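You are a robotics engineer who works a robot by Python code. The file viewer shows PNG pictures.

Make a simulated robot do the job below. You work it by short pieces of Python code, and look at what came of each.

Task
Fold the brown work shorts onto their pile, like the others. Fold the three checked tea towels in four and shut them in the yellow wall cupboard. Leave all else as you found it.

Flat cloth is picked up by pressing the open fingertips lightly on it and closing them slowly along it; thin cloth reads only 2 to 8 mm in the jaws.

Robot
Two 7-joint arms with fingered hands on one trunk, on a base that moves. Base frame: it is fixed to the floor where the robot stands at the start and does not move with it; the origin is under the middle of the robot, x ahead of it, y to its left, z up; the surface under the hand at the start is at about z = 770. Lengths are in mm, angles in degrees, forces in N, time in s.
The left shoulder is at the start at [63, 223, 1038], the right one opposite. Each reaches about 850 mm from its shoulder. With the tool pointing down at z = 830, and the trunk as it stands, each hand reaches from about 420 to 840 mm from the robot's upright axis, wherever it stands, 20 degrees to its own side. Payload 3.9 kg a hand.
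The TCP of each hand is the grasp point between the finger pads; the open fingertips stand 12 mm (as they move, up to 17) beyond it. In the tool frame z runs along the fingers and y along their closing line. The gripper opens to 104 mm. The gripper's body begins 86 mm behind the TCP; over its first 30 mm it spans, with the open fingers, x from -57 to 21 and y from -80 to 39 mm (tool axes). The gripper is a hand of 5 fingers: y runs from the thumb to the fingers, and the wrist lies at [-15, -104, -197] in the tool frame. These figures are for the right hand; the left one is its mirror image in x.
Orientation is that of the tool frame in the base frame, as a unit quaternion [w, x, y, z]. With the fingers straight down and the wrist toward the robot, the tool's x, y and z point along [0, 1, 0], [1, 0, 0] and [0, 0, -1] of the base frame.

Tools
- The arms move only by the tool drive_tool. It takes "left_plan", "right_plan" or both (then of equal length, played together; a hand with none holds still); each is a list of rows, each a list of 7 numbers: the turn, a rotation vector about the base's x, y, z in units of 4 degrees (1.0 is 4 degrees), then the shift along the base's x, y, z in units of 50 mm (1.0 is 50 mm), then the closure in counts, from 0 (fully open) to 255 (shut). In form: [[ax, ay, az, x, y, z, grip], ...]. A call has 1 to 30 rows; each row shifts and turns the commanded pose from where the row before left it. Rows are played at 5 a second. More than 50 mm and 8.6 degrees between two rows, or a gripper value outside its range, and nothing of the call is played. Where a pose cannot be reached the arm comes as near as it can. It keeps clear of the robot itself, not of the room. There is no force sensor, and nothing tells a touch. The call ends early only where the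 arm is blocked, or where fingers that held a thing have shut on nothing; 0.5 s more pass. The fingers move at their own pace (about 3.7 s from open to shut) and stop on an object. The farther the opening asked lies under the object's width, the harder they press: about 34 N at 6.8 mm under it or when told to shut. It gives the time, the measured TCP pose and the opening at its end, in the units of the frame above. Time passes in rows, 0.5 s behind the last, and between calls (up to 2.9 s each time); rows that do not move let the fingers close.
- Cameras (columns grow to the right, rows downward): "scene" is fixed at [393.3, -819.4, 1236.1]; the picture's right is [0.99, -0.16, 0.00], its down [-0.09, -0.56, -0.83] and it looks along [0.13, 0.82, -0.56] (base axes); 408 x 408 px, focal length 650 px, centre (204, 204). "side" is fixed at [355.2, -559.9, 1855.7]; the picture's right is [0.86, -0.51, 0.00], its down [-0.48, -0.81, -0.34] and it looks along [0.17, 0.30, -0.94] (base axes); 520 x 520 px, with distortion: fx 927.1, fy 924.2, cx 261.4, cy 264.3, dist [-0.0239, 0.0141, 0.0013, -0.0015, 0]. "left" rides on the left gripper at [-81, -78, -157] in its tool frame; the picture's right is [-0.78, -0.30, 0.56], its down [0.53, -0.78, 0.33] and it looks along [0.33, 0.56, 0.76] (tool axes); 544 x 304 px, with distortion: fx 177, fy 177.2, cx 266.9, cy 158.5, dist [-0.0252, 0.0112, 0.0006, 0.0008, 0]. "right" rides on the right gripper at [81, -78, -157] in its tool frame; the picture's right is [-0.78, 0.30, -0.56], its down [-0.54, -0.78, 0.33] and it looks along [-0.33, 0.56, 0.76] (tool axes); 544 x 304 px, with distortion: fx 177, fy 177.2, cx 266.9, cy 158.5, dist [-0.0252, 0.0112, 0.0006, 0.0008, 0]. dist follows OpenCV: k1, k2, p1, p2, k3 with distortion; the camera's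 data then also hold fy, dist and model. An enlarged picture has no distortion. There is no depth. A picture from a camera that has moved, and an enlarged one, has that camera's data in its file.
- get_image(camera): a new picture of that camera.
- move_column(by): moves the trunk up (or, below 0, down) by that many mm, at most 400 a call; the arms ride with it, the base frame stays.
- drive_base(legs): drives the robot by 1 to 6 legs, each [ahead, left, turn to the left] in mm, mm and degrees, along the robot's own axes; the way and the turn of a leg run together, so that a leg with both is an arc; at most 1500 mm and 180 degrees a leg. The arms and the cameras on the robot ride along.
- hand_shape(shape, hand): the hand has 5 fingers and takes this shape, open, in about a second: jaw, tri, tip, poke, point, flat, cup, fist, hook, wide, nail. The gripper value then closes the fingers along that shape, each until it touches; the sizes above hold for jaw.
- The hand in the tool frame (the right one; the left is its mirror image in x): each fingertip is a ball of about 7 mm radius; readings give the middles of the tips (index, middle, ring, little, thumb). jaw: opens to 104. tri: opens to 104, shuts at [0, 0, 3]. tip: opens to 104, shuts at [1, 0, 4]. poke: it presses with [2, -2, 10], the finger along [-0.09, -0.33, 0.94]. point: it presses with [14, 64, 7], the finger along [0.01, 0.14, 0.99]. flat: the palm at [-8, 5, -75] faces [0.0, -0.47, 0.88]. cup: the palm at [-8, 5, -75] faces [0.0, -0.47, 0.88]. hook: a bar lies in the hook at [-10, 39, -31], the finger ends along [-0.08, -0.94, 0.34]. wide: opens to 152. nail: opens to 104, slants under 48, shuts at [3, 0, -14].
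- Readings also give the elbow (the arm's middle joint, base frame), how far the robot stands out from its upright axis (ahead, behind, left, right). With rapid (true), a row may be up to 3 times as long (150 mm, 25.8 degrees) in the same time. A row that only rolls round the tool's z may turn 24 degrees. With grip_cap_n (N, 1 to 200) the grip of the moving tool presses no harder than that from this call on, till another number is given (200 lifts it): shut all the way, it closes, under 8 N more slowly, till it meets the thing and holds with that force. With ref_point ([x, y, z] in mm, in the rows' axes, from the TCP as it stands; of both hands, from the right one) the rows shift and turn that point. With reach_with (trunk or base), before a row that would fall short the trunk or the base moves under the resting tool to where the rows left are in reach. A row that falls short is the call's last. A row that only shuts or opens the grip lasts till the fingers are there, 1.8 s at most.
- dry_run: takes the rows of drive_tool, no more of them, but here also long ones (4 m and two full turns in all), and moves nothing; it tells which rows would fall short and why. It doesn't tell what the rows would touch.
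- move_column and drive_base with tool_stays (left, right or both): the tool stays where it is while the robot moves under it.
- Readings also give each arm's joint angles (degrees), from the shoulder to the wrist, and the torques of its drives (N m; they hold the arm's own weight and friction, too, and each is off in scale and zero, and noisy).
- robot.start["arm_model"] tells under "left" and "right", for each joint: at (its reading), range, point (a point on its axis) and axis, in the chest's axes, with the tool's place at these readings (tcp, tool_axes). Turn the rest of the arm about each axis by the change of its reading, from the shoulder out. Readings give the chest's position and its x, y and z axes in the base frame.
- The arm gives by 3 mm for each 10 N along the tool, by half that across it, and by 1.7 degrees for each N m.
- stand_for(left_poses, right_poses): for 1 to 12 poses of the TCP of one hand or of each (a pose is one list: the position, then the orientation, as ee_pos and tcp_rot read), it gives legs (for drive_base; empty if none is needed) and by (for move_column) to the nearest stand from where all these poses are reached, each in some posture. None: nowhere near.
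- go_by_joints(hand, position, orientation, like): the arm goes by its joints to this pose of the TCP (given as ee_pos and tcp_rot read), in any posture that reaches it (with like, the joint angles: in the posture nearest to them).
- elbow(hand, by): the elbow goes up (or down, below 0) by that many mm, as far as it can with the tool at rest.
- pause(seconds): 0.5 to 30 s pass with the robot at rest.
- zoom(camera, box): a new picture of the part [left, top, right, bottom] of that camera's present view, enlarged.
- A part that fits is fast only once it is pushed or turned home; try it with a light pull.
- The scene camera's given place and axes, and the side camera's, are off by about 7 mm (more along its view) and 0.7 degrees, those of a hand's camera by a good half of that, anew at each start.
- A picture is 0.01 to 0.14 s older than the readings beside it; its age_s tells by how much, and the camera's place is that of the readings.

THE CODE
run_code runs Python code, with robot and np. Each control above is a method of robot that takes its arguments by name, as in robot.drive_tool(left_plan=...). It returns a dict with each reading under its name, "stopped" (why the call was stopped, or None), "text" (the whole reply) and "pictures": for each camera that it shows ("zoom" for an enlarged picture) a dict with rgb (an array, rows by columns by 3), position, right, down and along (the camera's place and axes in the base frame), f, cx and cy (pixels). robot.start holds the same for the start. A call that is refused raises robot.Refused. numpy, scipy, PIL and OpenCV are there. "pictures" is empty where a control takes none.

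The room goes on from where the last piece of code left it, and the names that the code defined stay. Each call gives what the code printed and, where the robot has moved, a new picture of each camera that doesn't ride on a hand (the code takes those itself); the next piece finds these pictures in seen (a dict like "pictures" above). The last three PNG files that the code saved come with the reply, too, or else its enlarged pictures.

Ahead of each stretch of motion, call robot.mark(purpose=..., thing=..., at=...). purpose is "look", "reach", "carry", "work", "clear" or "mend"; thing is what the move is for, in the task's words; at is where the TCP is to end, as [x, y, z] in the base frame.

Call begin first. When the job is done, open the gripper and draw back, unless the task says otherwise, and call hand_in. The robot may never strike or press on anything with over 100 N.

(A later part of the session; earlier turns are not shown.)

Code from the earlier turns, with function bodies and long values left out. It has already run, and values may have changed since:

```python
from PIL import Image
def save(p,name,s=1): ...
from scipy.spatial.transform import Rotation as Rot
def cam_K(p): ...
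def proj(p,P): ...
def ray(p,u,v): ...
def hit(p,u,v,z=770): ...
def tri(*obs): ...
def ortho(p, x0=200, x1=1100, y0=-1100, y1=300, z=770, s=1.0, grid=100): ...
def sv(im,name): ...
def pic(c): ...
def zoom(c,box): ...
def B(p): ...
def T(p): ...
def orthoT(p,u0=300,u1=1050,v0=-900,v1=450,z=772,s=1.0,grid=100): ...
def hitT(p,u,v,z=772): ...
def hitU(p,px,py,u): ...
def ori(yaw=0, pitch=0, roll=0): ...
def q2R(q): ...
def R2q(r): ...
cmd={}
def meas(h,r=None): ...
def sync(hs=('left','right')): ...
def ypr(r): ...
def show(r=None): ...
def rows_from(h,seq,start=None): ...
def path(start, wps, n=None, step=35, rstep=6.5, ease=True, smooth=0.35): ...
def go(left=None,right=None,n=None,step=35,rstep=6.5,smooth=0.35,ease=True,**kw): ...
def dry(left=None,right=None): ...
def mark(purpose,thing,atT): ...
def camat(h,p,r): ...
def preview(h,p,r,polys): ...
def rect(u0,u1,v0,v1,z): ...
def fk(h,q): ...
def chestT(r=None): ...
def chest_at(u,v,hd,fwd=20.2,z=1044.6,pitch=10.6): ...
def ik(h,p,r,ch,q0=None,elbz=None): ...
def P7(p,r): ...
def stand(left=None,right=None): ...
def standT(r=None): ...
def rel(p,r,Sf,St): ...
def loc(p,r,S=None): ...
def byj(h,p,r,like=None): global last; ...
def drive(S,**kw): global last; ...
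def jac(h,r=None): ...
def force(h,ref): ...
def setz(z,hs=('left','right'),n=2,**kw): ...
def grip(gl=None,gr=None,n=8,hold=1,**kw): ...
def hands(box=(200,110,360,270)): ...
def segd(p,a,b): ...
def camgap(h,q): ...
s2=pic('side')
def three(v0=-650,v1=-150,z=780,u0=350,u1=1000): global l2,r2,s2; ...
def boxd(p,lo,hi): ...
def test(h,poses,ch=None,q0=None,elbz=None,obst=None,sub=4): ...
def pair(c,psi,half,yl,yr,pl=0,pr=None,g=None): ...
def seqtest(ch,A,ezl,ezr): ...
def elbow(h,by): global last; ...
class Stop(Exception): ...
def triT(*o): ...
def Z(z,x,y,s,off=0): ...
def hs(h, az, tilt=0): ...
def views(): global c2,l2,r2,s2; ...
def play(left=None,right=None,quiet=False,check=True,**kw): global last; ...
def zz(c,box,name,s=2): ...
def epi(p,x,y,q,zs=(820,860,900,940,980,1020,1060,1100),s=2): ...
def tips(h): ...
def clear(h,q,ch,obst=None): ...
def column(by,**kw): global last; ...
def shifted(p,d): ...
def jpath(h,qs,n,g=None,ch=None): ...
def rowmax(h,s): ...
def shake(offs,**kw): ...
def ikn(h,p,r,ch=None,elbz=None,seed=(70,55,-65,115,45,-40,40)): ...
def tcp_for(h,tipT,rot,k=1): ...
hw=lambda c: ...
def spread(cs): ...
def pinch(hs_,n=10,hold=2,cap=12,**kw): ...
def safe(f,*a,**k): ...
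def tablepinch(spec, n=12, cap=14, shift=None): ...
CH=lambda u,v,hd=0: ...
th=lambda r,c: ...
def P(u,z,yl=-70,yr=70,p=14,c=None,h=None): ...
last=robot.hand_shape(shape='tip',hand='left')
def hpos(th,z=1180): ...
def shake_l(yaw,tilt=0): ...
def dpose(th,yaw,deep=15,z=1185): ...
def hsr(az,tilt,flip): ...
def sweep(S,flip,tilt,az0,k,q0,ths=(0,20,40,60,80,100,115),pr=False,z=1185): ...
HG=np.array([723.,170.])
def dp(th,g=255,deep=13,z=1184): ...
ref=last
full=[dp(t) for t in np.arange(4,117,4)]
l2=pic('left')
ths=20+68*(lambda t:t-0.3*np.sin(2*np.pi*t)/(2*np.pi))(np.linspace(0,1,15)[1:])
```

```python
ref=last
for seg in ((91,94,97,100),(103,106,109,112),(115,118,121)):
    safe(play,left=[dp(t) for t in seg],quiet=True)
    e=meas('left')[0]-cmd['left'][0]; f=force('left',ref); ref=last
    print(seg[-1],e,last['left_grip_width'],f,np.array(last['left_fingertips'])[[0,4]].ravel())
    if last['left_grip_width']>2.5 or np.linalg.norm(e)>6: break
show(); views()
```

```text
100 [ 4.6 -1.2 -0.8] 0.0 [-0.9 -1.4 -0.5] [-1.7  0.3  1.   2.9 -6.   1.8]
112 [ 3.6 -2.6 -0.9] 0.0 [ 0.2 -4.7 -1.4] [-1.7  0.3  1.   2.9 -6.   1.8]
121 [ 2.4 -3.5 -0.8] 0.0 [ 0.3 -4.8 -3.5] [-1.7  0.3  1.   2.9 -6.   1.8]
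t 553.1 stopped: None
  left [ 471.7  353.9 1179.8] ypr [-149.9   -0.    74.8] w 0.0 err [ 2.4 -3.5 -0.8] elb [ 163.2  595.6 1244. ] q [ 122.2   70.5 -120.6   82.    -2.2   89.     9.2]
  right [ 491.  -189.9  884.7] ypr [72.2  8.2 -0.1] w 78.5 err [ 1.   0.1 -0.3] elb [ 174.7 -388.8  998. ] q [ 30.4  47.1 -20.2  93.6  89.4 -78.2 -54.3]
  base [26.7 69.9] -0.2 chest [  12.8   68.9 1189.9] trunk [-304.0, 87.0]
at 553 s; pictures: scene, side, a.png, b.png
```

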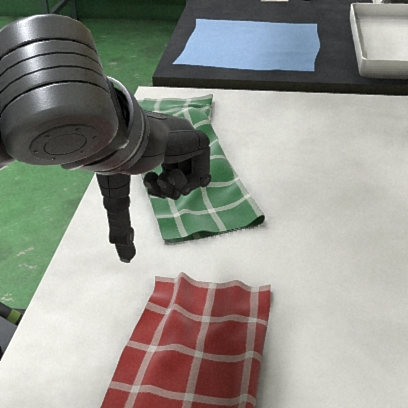

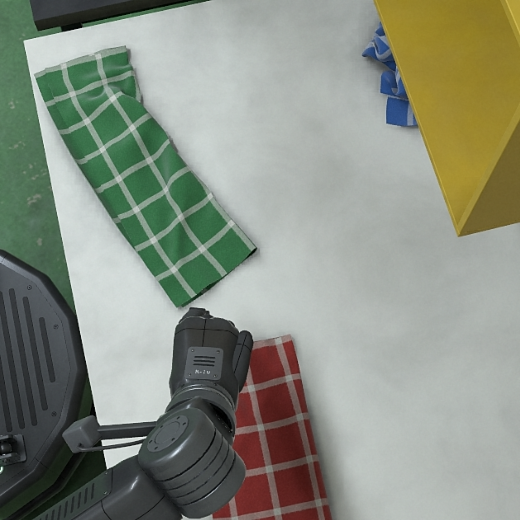

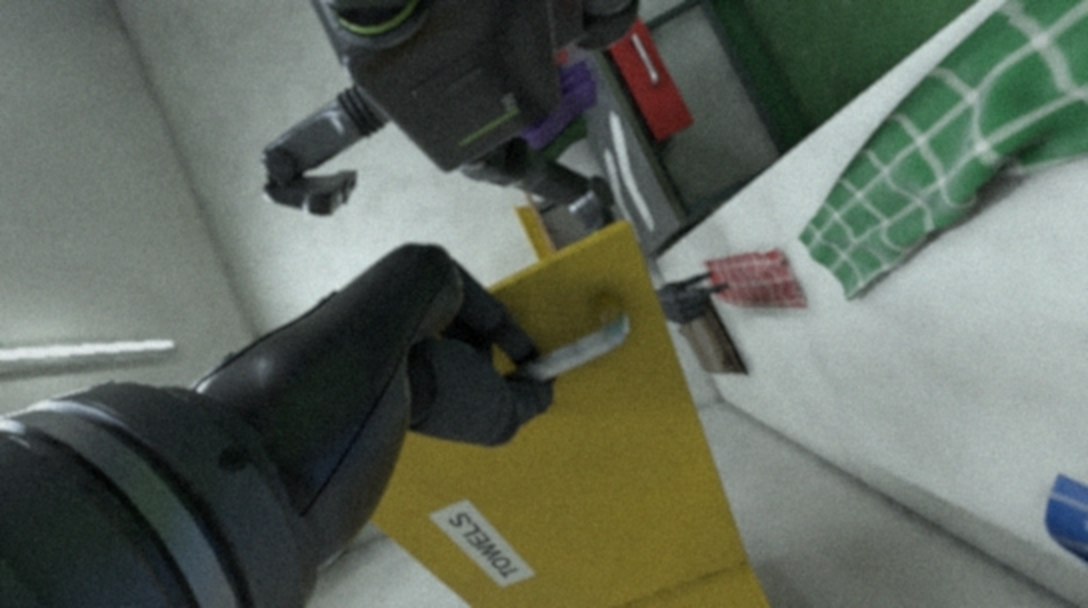

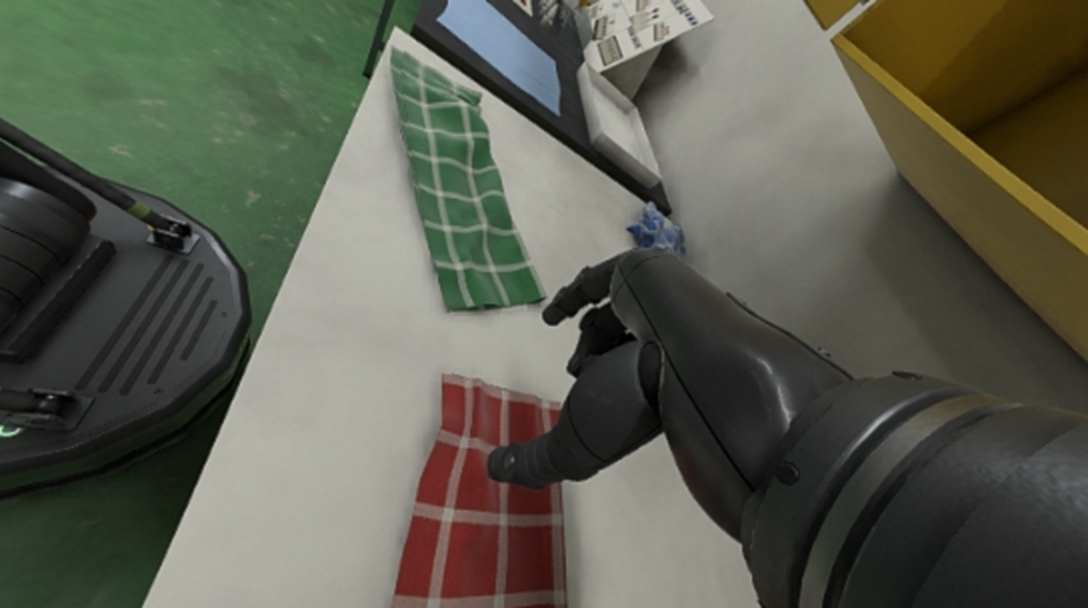

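```python
b=zz('side',[370,0,520,250],'b.png',2)
sv(orthoT(s2,340,640,-120,340,775,2.2,50),'c.png')
c=zz('right',[400,0,544,200],'a.png',2)
```

```text
at 553 s; pictures: b.png, c.png, a.png
```

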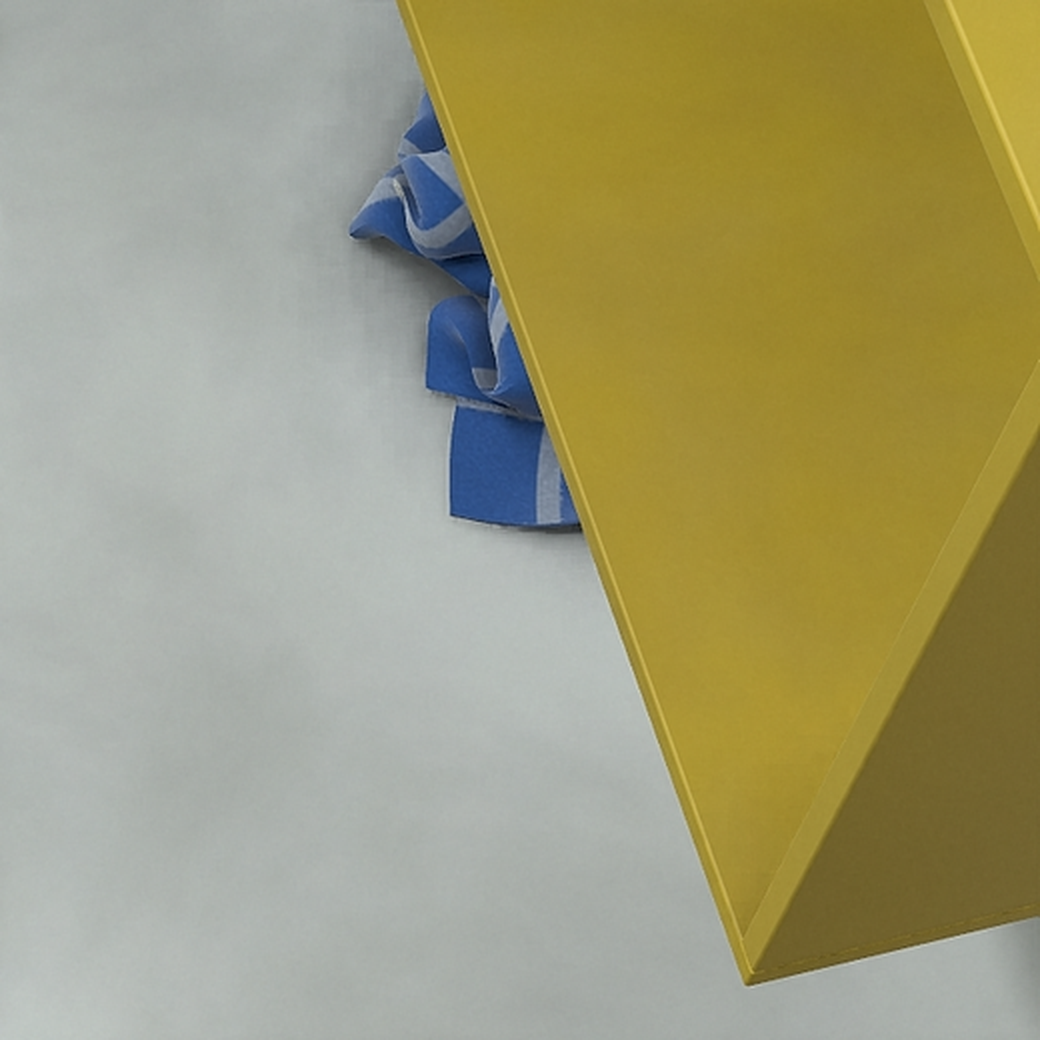

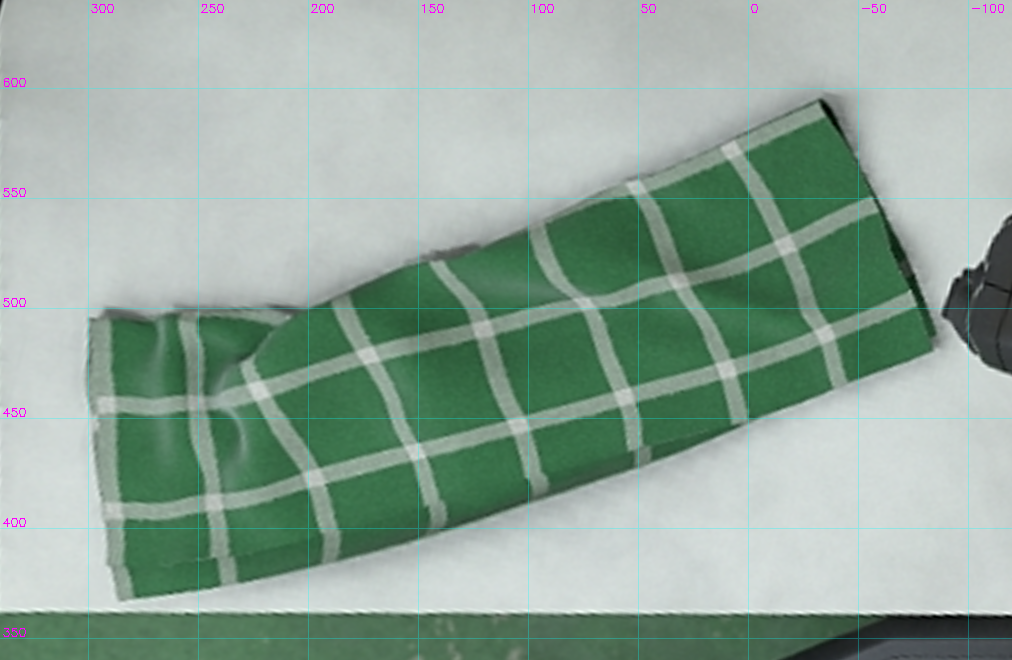

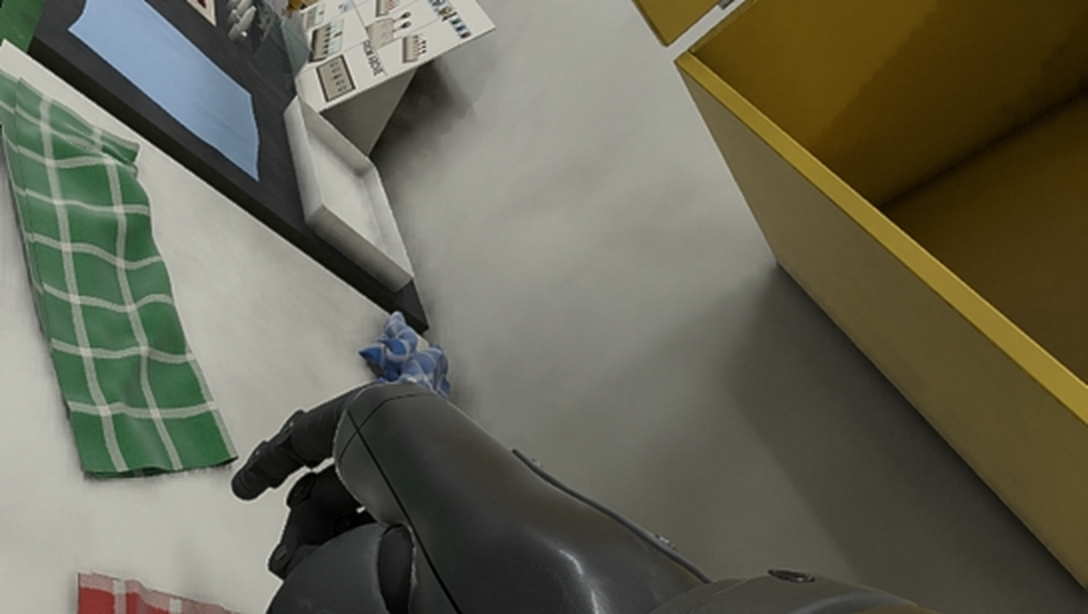

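```python
o=np.array([-4,4])
for nm,x,y in (('outer br',748,986),('inner br',742,940),('ceil edge',925,0),('ceil edge',1040,280),('top edge',948,0),('floor edge',410,0)):
    print(nm,hitU(b,x/2+o[0],y/2+o[1],740))
print('outer bl',hitU(c,675/2,62/2,740),'inner bl',hitU(c,692/2,52/2,740))
zb=hitU(c,675/2,62/2,740)[2]
print('back bl',hitT(c,778/2,263/2,zb))
def hitV(p,x,y,v):
    o_=T(p['position']); q=hitT(p,x,y,o_[2]+100); d=q-o_; return o_+d*(v-o_[1])/d[1]
for x,y in ((880,207),(1088,92)): print('inner back edge',hitV(c,x/2,y/2,160))
```

```text
outer br [ 740.  -188.7 1092.9]
inner br [ 740.  -180.5 1099.6]
ceil edge [ 740.  -119.3 1346.6]
ceil edge [ 740.  -172.2 1346.5]
top edge [ 740.  -124.8 1353.8]
floor edge [ 740.    64.7 1101.9]
outer bl [ 740.   170.5 1094.7] inner bl [ 740.   167.2 1103.1]
back bl [1012.5  172.1 1094.7]
inner back edge [ 995.7  160.  1158.8]
inner back edge [ 996.1  160.  1262.6]
at 553 s; pictures: none, as the robot has not moved
```

```python
def doorgap(h,q,ch,th=120):
    c_,Rc=ch; t,Rm,pts=fk(h,q); Pp=pts@Rc.T+c_; sg=1 if h=='right' else -1
    f=lambda x: Rc@(t+Rm@np.array([sg*x[0],x[1],x[2]]))+c_
    S=[(Pp[3],68),(Pp[5],55),(f([81,-78,-157]),28),(f([-15,-15,-100]),55),(f([-5,0,-25]),35)]+[(Pp[3]+(Pp[5]-Pp[3])*a,48) for a in (.25,.5,.75)]+[(Pp[1]+(Pp[3]-Pp[1])*a,55) for a in (0,.3,.6)]
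    Rz=Rot.from_euler('z',th,degrees=True)
    return round(min(min(boxd(Rz.apply(p-[HG[0],HG[1],0]),[0,-360,1096],[17,0,1353]),boxd(Rz.apply(p-[HG[0],HG[1],0]),[-42,-332,1122],[0,-318,1246]))-r for p,r in S))
ch=chestT(); p0,r0,_=cmd['left']; p1=p0-r0.apply([0,0,70])
q1,e,_=ik('left',p1,r0,ch,last['left_joint angles']); print(np.round(q1),e)
qb=ikn('left',(470,330,900),ori(-85,20),ch,elbz=1110,seed=(65,55,-75,90,105,-65,-35))
for t in np.linspace(0,1,11):
    q=q1+(qb-q1)*t; tt,Rm,pts=fk('left',q); print(np.round(ch[1]@tt+ch[0]),np.round(q),doorgap('left',q,ch),clear('left',q,ch),round(camgap('left',q)))
```

```text
[ 127.   77. -120.   79.   -5.   99.   13.] 9.698779792142096e-05
  ikn left [ 58.  65. -69.  87. 135. -63. -85.] e 0.0 elb [ 186.  583. 1109.] cam 87 (282, 114)
[ 435.  416. 1199.] [ 127.   77. -120.   79.   -5.   99.   13.] 36 (408, 313) 104
[ 497.  398. 1248.] [ 120.   76. -115.   80.    9.   83.    4.] 15 (365, 308) 107
[ 559.  408. 1283.] [ 113.   75. -109.   81.   23.   66.   -6.] 55 (333, 306) 107
[ 617.  440. 1288.] [ 106.   74. -104.   81.   37.   50.  -16.] 77 (313, 298) 107
[ 665.  477. 1255.] [ 99.  72. -99.  82.  51.  34. -26.] 105 (303, 278) 107
[ 693.  504. 1189.] [ 93.  71. -94.  83.  65.  18. -36.] 113 (299, 248) 107
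[ 696.  508. 1101.] [ 86.  70. -89.  84.  79.   2. -46.] 106 (291, 215) 107
[ 670.  485. 1011.] [ 79.  69. -84.  85.  93. -14. -55.] 99 (277, 189) 107
[617. 440. 940.] [ 72.  67. -79.  85. 107. -31. -65.] 93 (267, 156) 107
[547. 383. 901.] [ 65.  66. -74.  86. 121. -47. -75.] 88 (269, 122) 102
[470. 330. 900.] [ 58.  65. -69.  87. 135. -63. -85.] 68 (282, 114) 87
at 553 s; pictures: none, as the robot has not moved
```

```python
from scipy.optimize import least_squares
def qfor(h,p,q567,q0,ch,elbz=None):
    def f(x):
        q=np.r_[x,q567]; t,Rm,pts=fk(h,q); e=[ch[1]@t+ch[0]-p,(x-np.array(q0[:4]))*0.05]
        if elbz: e.append([((ch[1]@pts[3]+ch[0])[2]-elbz)*0.2])
        return np.concatenate(e)
    return np.r_[least_squares(f,np.array(q0[:4],float)).x,q567]
def chk(h,Q,ch,n=4):
    for a_,b_ in zip(Q[:-1],Q[1:]):
        for t in np.linspace(0,1,n+1)[1:]:
            q=a_+(b_-a_)*t; tt,Rm,pts=fk(h,q); print(np.round(ch[1]@tt+ch[0]),np.round(q),'elb',np.round(ch[1]@pts[3]+ch[0]),doorgap(h,q,ch),clear(h,q,ch),round(camgap(h,q)))
qb=ikn('left',(460,320,900),ori(-70,20),ch,elbz=1120,seed=(65,55,-75,90,105,-65,-35))
qm1=qfor('left',(450,470,1140),[25,55,-5],(105,90,-105,105),ch,1200)
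qm2=qfor('left',(500,450,1020),[70,0,-30],(85,85,-90,115),ch,1170)
chk('left',[q1,qm1,qm2,qb],ch)
```

```text
ikn left [ 52.  72. -67. 101. 131. -44. -72.] e 0.0 elb [ 148.  600. 1120.] cam 103 (295, 114)
[ 443.  411. 1185.] [ 115.   84. -113.   86.    2.   88.    9.] elb [ 105.  618. 1202.] 29 (409, 262) 107
[ 450.  422. 1174.] [ 104.   90. -107.   92.   10.   77.    4.] elb [  70.  622. 1186.] 36 (417, 227) 107
[ 452.  443. 1160.] [  92.   97. -100.   99.   17.   66.   -0.] elb [  33.  622. 1185.] 54 (432, 210) 107
[ 450.  470. 1140.] [ 81. 103. -94. 106.  25.  55.  -5.] elb [  -3.  617. 1198.] 76 (448, 208) 107
[ 484.  479. 1133.] [  87.  102. -100.  109.   36.   41.  -11.] elb [   4.  619. 1190.] 77 (423, 201) 107
[ 505.  482. 1107.] [  92.  101. -106.  113.   48.   28.  -18.] elb [  11.  620. 1183.] 80 (402, 196) 107
[ 512.  473. 1067.] [  98.   99. -112.  116.   59.   14.  -24.] elb [  19.  620. 1177.] 65 (382, 192) 107
[ 500.  450. 1020.] [ 104.   98. -118.  120.   70.    0.  -30.] elb [  28.  621. 1173.] 48 (365, 195) 107
[509. 451. 979.] [  91.   92. -105.  115.   85.  -11.  -41.] elb [  63.  622. 1183.] 53 (347, 185) 107
[504. 424. 940.] [ 78.  85. -92. 110. 100. -22. -51.] elb [  99.  619. 1176.] 57 (326, 156) 107
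[486. 376. 910.] [ 65.  79. -80. 105. 115. -33. -62.] elb [ 129.  611. 1154.] 62 (306, 131) 107
[460. 320. 900.] [ 52.  72. -67. 101. 131. -44. -72.] elb [ 148.  600. 1120.] 60 (295, 114) 103
at 553 s; pictures: none, as the robot has not moved
```

```python
qm=qfor('left',(505,470,1070),[55,15,-22],(88,92,-95,112),ch,1170); chk('left',[q1,qm,qb],ch,3)
test('right',[((430,-30,880),ori(95,4),60),((367,129,850),ori(108,1),60)])
```

```text
[ 485.  402. 1217.] [ 119.   85. -118.   92.   15.   71.    2.] elb [  97.  619. 1200.] 12 (379, 260) 107
[ 523.  439. 1180.] [ 110.   93. -117.  104.   35.   43.  -10.] elb [  56.  622. 1180.] 51 (373, 220) 107
[ 505.  470. 1070.] [ 102.  101. -116.  117.   55.   15.  -22.] elb [  12.  619. 1172.] 65 (386, 192) 107
[532. 477. 999.] [  86.   91. -100.  112.   80.   -5.  -39.] elb [  65.  622. 1184.] 65 (352, 182) 107
[514. 417. 927.] [ 69.  82. -83. 106. 105. -24. -55.] elb [ 115.  615. 1165.] 67 (316, 144) 107
[460. 320. 900.] [ 52.  72. -67. 101. 131. -44. -72.] elb [ 148.  600. 1120.] 60 (295, 114) 103
   r [430. -30. 880.] e 0.0 q [ 38.  33. -36. 104.  81. -85. -49.] elb [ 229. -322.  971.] cam 81 cup/table [175 125]
   r [367. 129. 850.] e 0.0 q [ 40.  13. -53. 101.  68. -85. -43.] elb [ 263. -211.  945.] cam 83 cup/table [190 123]
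at 553 s; pictures: none, as the robot has not moved
```

```python
mark('clear','yellow wall cupboard door',(460,320,900))
yv=r0.apply([0,1,0])
S=[(p0-yv*2,r0,225),(p0-yv*4,r0,195),(p0-yv*4,r0,190)]+path((p0-yv*4,r0,190),[(p1-yv*4,r0,190)],4)
safe(play,left=S,quiet=True)
l2=pic('left'); save(l2,'a.png',2)
SL=jpath('left',[qm1,qm2,qb],22,g=120)
SR=path(cmd['right'],[((430,-30,880),ori(95,4),60),((367,129,850),ori(108,1),70)],22)
mark('reach','green tea towel',(470,119,781))
safe(play,left=SL,right=SR)
```

```text
Traceback (most recent call last):
  File "code218", line 9, in <module>
    safe(play,left=SL,right=SR)
    ~~~~^^^^^^^^^^^^^^^^^^^^^^^
  File "code110", line 2, in safe
    try: return f(*a,**k)
                ~^^^^^^^^
  File "code52", line 15, in play
    last=robot.drive_tool(**a,**kw)
Refused: row 7 steps farther than a row can; nothing moved
at 556 s; pictures: scene, side, a.png
```

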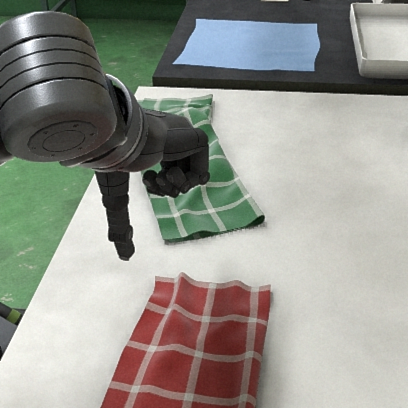

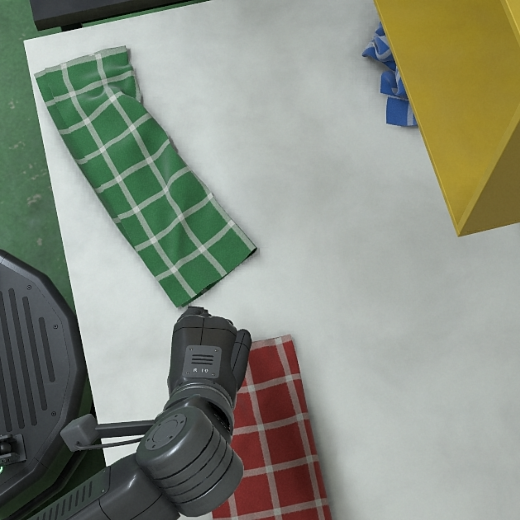

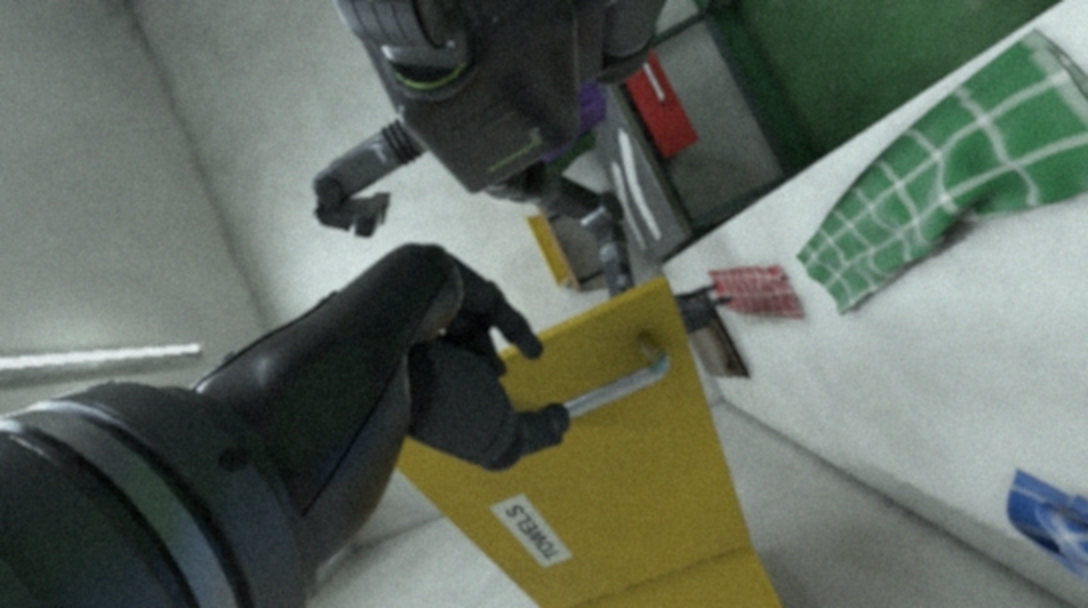

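```python
def steps(h,S):
    a=np.array(rows_from(h,S)); return round(np.linalg.norm(a[:,:3],axis=1).max()*4,1), round(np.linalg.norm(a[:,3:6],axis=1).max()*50,1)
for n in (24,26,28,30):
    SL=jpath('left',[qm1,qm2,qb],n,g=120); s_=steps('left',SL); print(n,s_)
    if s_[0]<8.4 and s_[1]<48: break
SR=path(cmd['right'],[((430,-30,880),ori(95,4),60),((367,129,850),ori(108,1),70)],n)
safe(play,left=SL,right=SR)
drive((130,60,0))
views(); save(s2,'c.png',2)
```

```text
24 (np.float64(9.6), np.float64(36.1))
26 (np.float64(8.9), np.float64(35.9))
28 (np.float64(8.6), np.float64(35.2))
30 (np.float64(7.9), np.float64(32.4))
t 564.3 stopped: None
  left [458.4 322.6 900. ] ypr [-69.8  20.3   0.1] w 54.0 err [ 0.3  1.1 -0.5] elb [ 252.2  525.5 1303. ] q [-54.  134.5   4.5 100.7  43.8  41.3  36.6]
  right [367.8 129.7 850.2] ypr [108.    1.1   0.2] w 75.2 err [0.8 0.7 0.2] elb [ 263.4 -213.3  948. ] q [ 41.1  13.3 -53.4 100.7  68.8 -84.5 -43.2]
  base [26.7 69.9] -0.2 chest [  10.9   71.8 1189.8] trunk [-304.0, 87.0]
t 566.2 stopped: None
  left [559.9 314.6 900.3] ypr [-69.7  20.3   0.1] w 54.0 err [0. 0. 0.] elb [ 353.7  516.3 1303. ] q [-53.9 134.5   4.5 100.8  43.8  41.3  36.6]
  right [470.2 121.3 850.7] ypr [108.2   1.1   0.1] w 75.2 err [0. 0. 0.] elb [ 367.9 -221.7  948. ] q [ 41.1  13.3 -53.4 100.8  68.8 -84.5 -43.2]
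  base [134.8  67.1] 0.1 chest [ 113.4   62.3 1189.8] trunk [-304.0, 87.0]
at 566 s; pictures: scene, side, a.png, b.png, c.png
```

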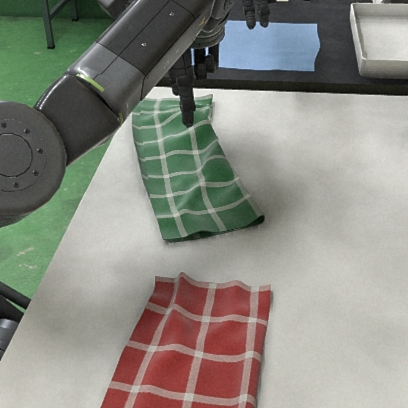

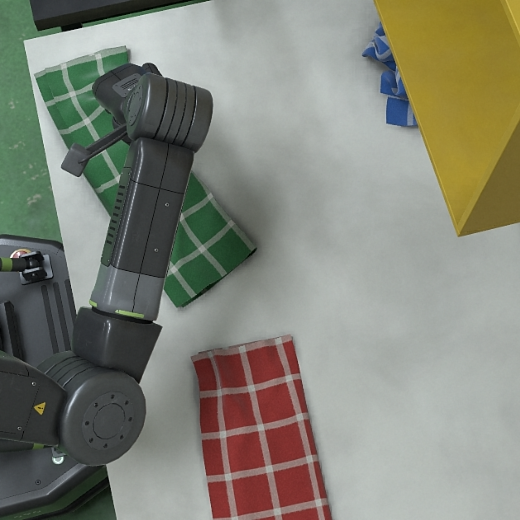

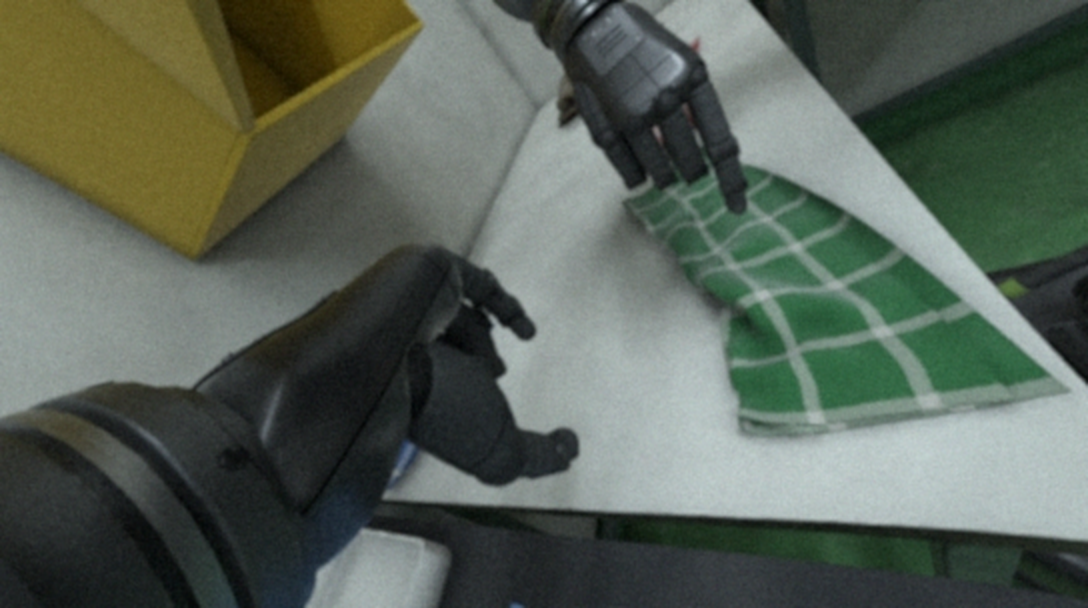

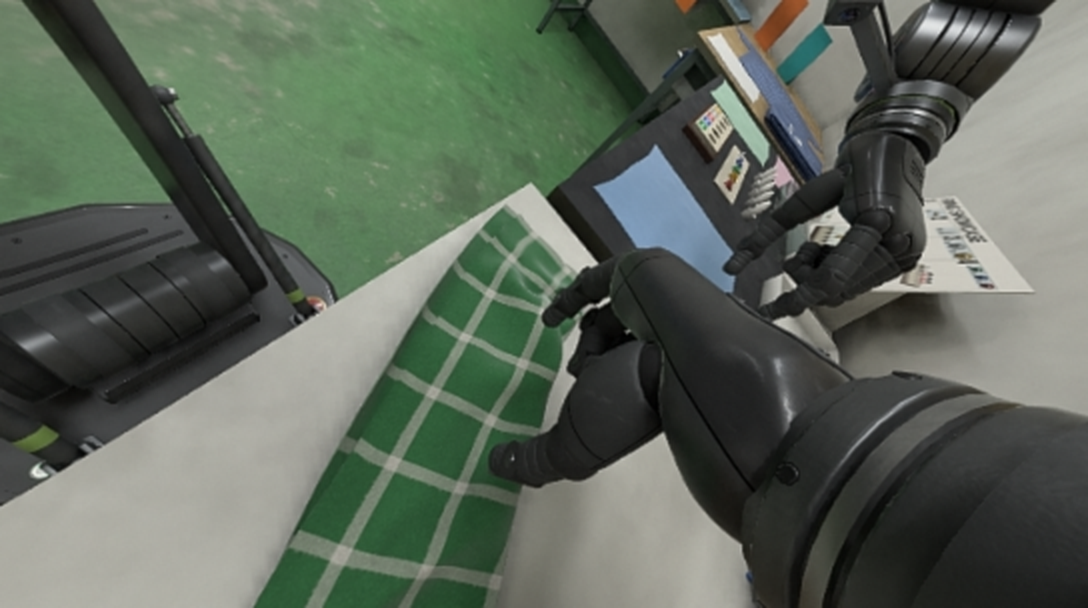

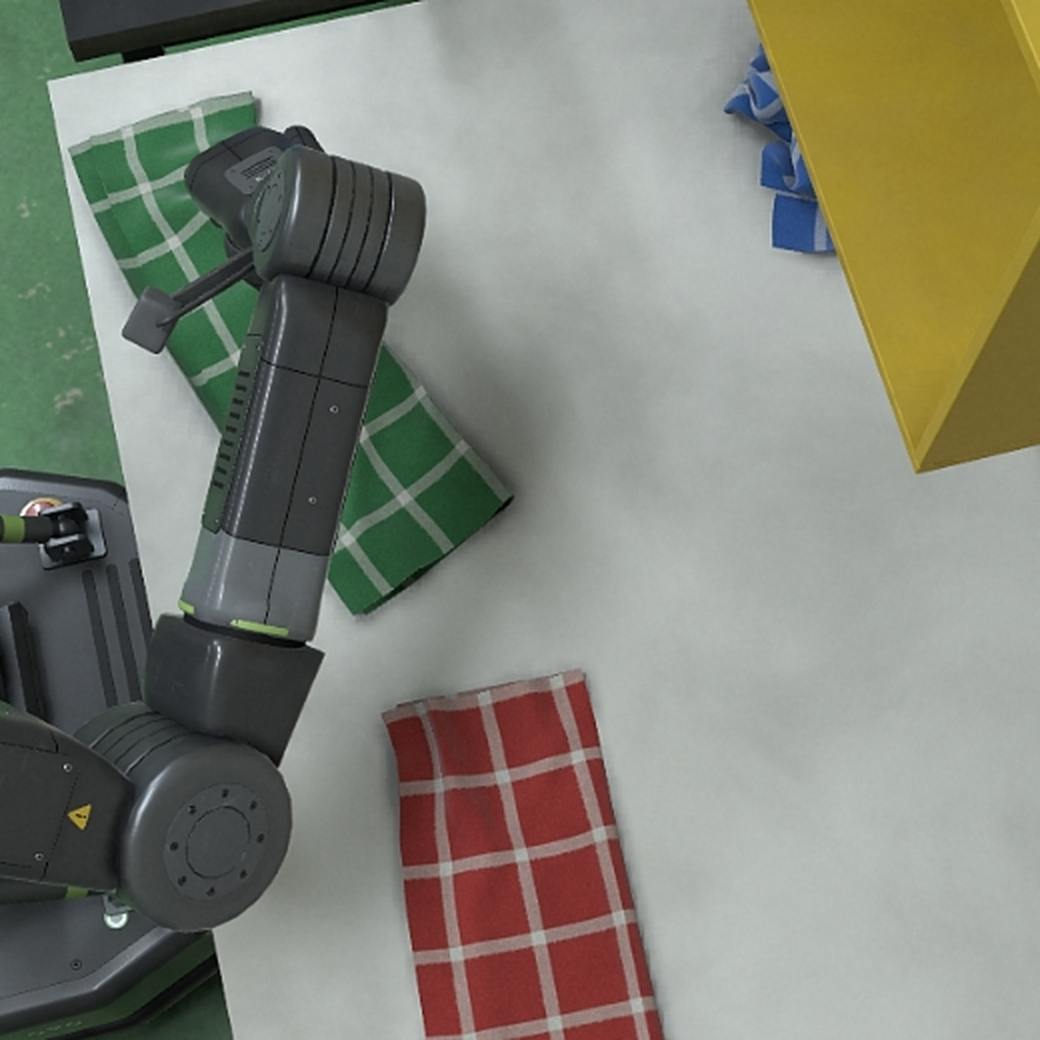

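```python
a=zz('right',[170,90,330,290],'a.png',2)
im=Image.fromarray(orthoT(a,380,580,0,240,777,4,20)); im.save('c.png'); print(tips('right')[[0,4]])
print(doorgap('left',np.array(last['left_joint angles']),chestT()))
```

```text
[[455.8 164.5 847.9]
 [484.4  77.6 846.3]]
70
at 566 s; pictures: a.png, c.png
```

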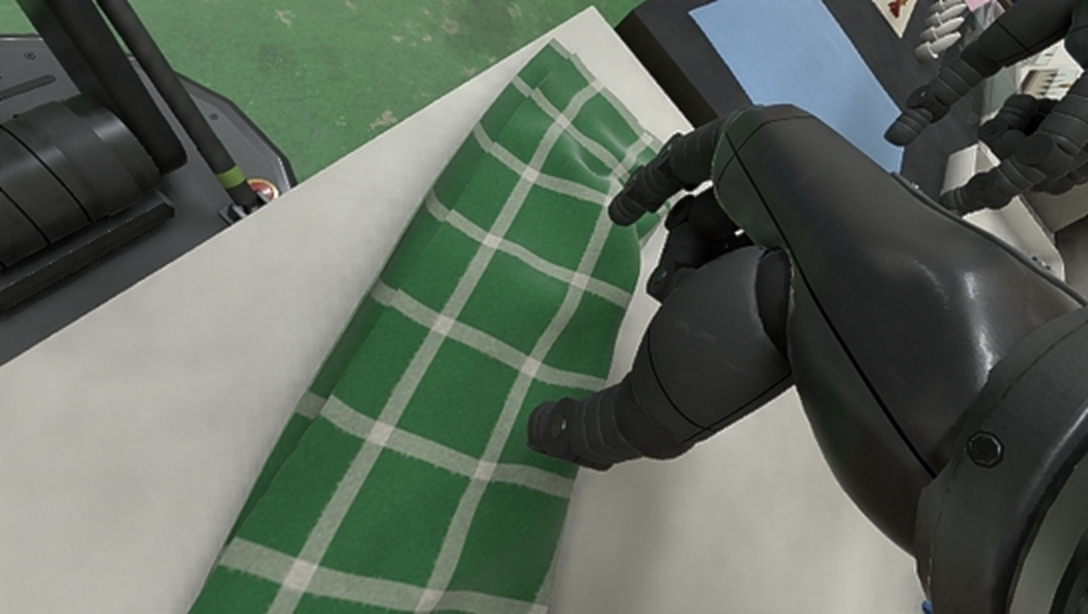

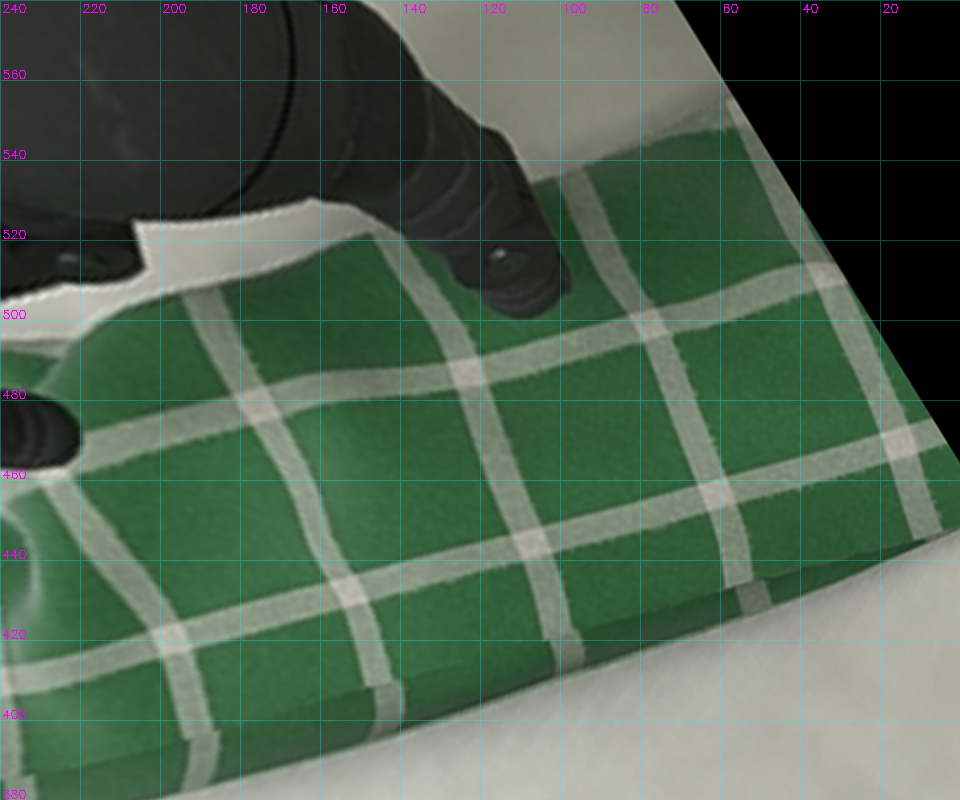

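```python
rp=ori(108.5,1.5); pp=np.array([467.5,119.5,780.5])
go(right=[(pp+[0,0,18],rp,70),(pp,rp,70)],n=6,quiet=True)
print(meas('right')[0]-pp, tips('right')[[0,4]])
tablepinch({'right':(pp,rp,70)},n=12,cap=14)
print(tips('right')[[0,4]])
a=zz('right',[170,90,330,290],'a.png',2); b=zz('scene',[110,80,290,260],'b.png',2); c=zz('left',[290,60,544,240],'c.png',2)
```

```text
[0.  0.6 2.4] [[452.7 163.1 780.2]
 [482.4  75.8 778.5]]
t 573.8 stopped: None
  left [560.4 314.5 900.1] ypr [-69.7  20.3   0.1] w 54.0 err [ 0.4 -0.1 -0.2] elb [ 353.7  516.3 1303. ] q [-54.  134.6   4.5 100.7  43.8  41.3  36.6]
  right [468.1 119.5 784.2] ypr [108.7   1.5   0.1] w 15.0 err [ 0.6  0.  -0.3] elb [ 345.  -225.2  930. ] q [ 36.2  14.1 -55.9  94.5  66.5 -77.8 -51.4]
  base [134.8  67.1] 0.1 chest [ 113.6   62.3 1189.8] trunk [-304.0, 87.0]
[[464.4 128.1 783.1]
 [471.1 111.7 783. ]]
at 574 s; pictures: scene, side, a.png, b.png, c.png
```

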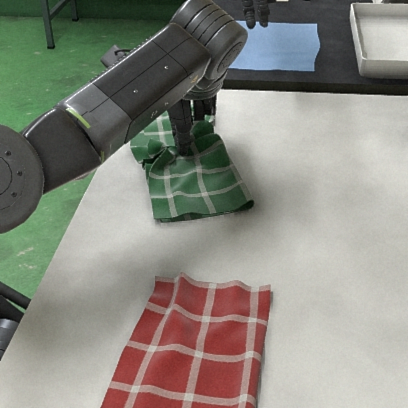

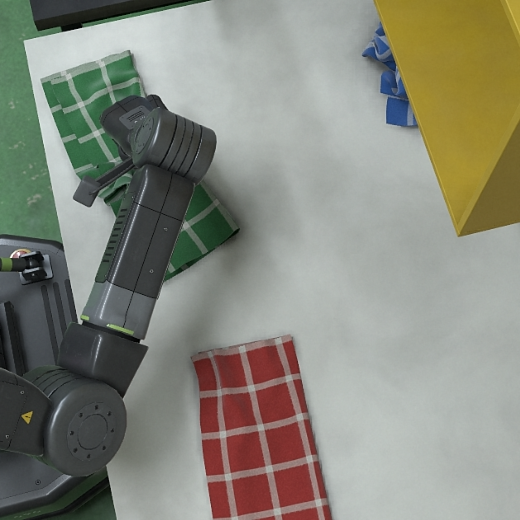

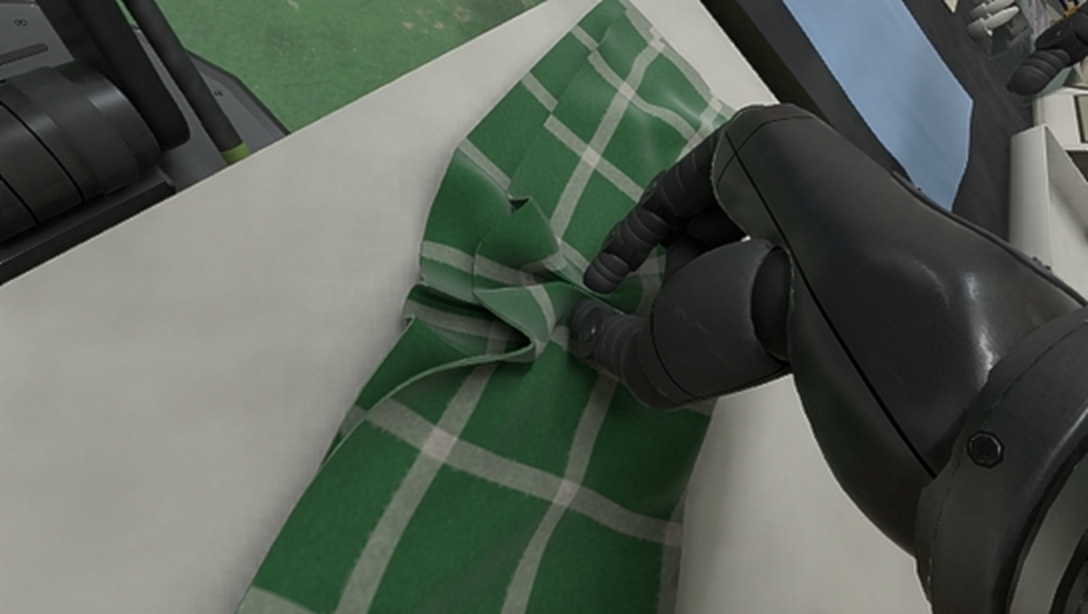

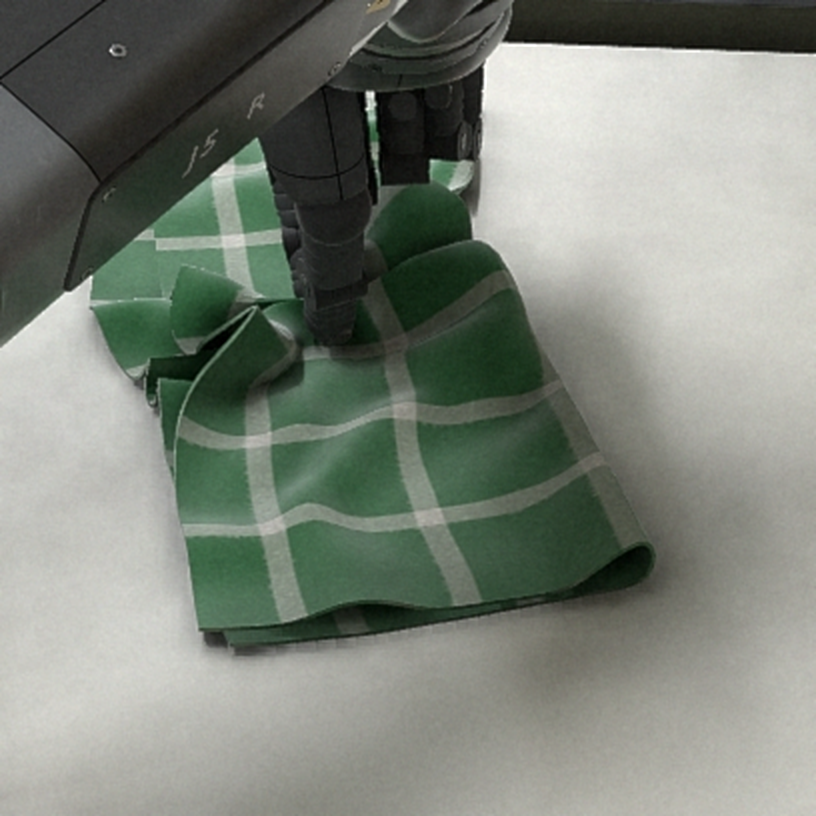

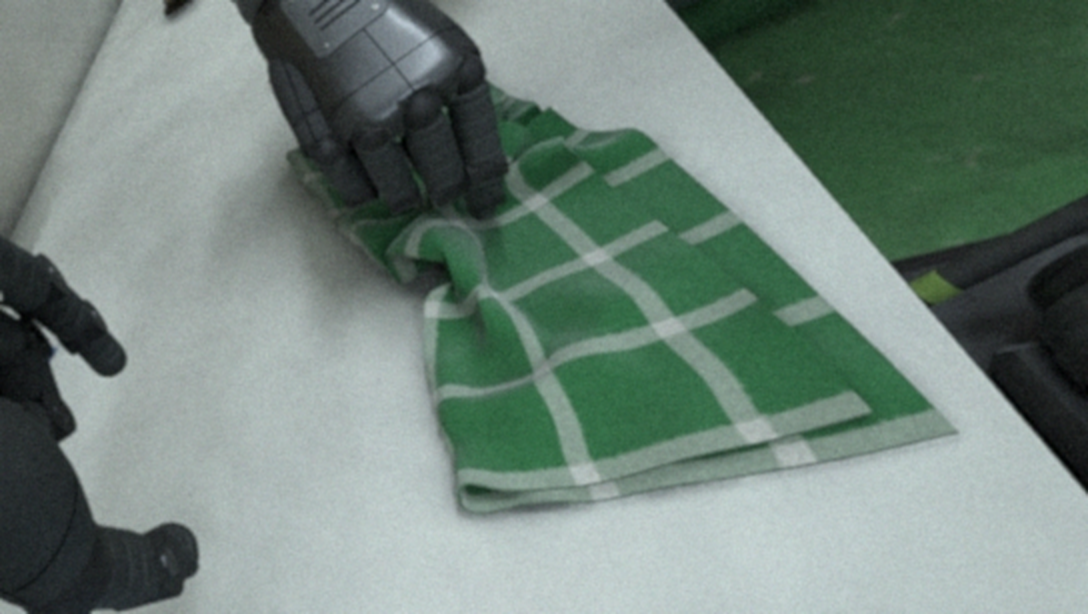

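```python
mark('carry','green tea towel',(775,45,1125))
safe(go,right=[((468,118,860),ori(106,3),255)],step=18)
a=zz('right',[170,90,330,290],'a.png',2); b=zz('scene',[110,80,290,260],'b.png',2); c=zz('left',[290,60,544,240],'c.png',2)
```

```text
t 575.3 stopped: None
  left [560.4 314.6 900. ] ypr [-69.7  20.3   0.1] w 54.0 err [ 0.5 -0.1 -0.3] elb [ 353.7  516.3 1303. ] q [-54.  134.5   4.5 100.7  43.8  41.3  36.6]
  right [467.9 117.6 859.5] ypr [106.2   2.7  -0. ] w 11.8 err [-0.1 -0.4 -0.5] elb [ 363.1 -230.3  947. ] q [ 40.4  14.8 -52.2 103.4  69.4 -83.6 -41.1]
  base [134.8  67.1] 0.1 chest [ 113.8   62.2 1189.8] trunk [-304.0, 87.0]
at 576 s; pictures: scene, side, a.png, b.png, c.png
```

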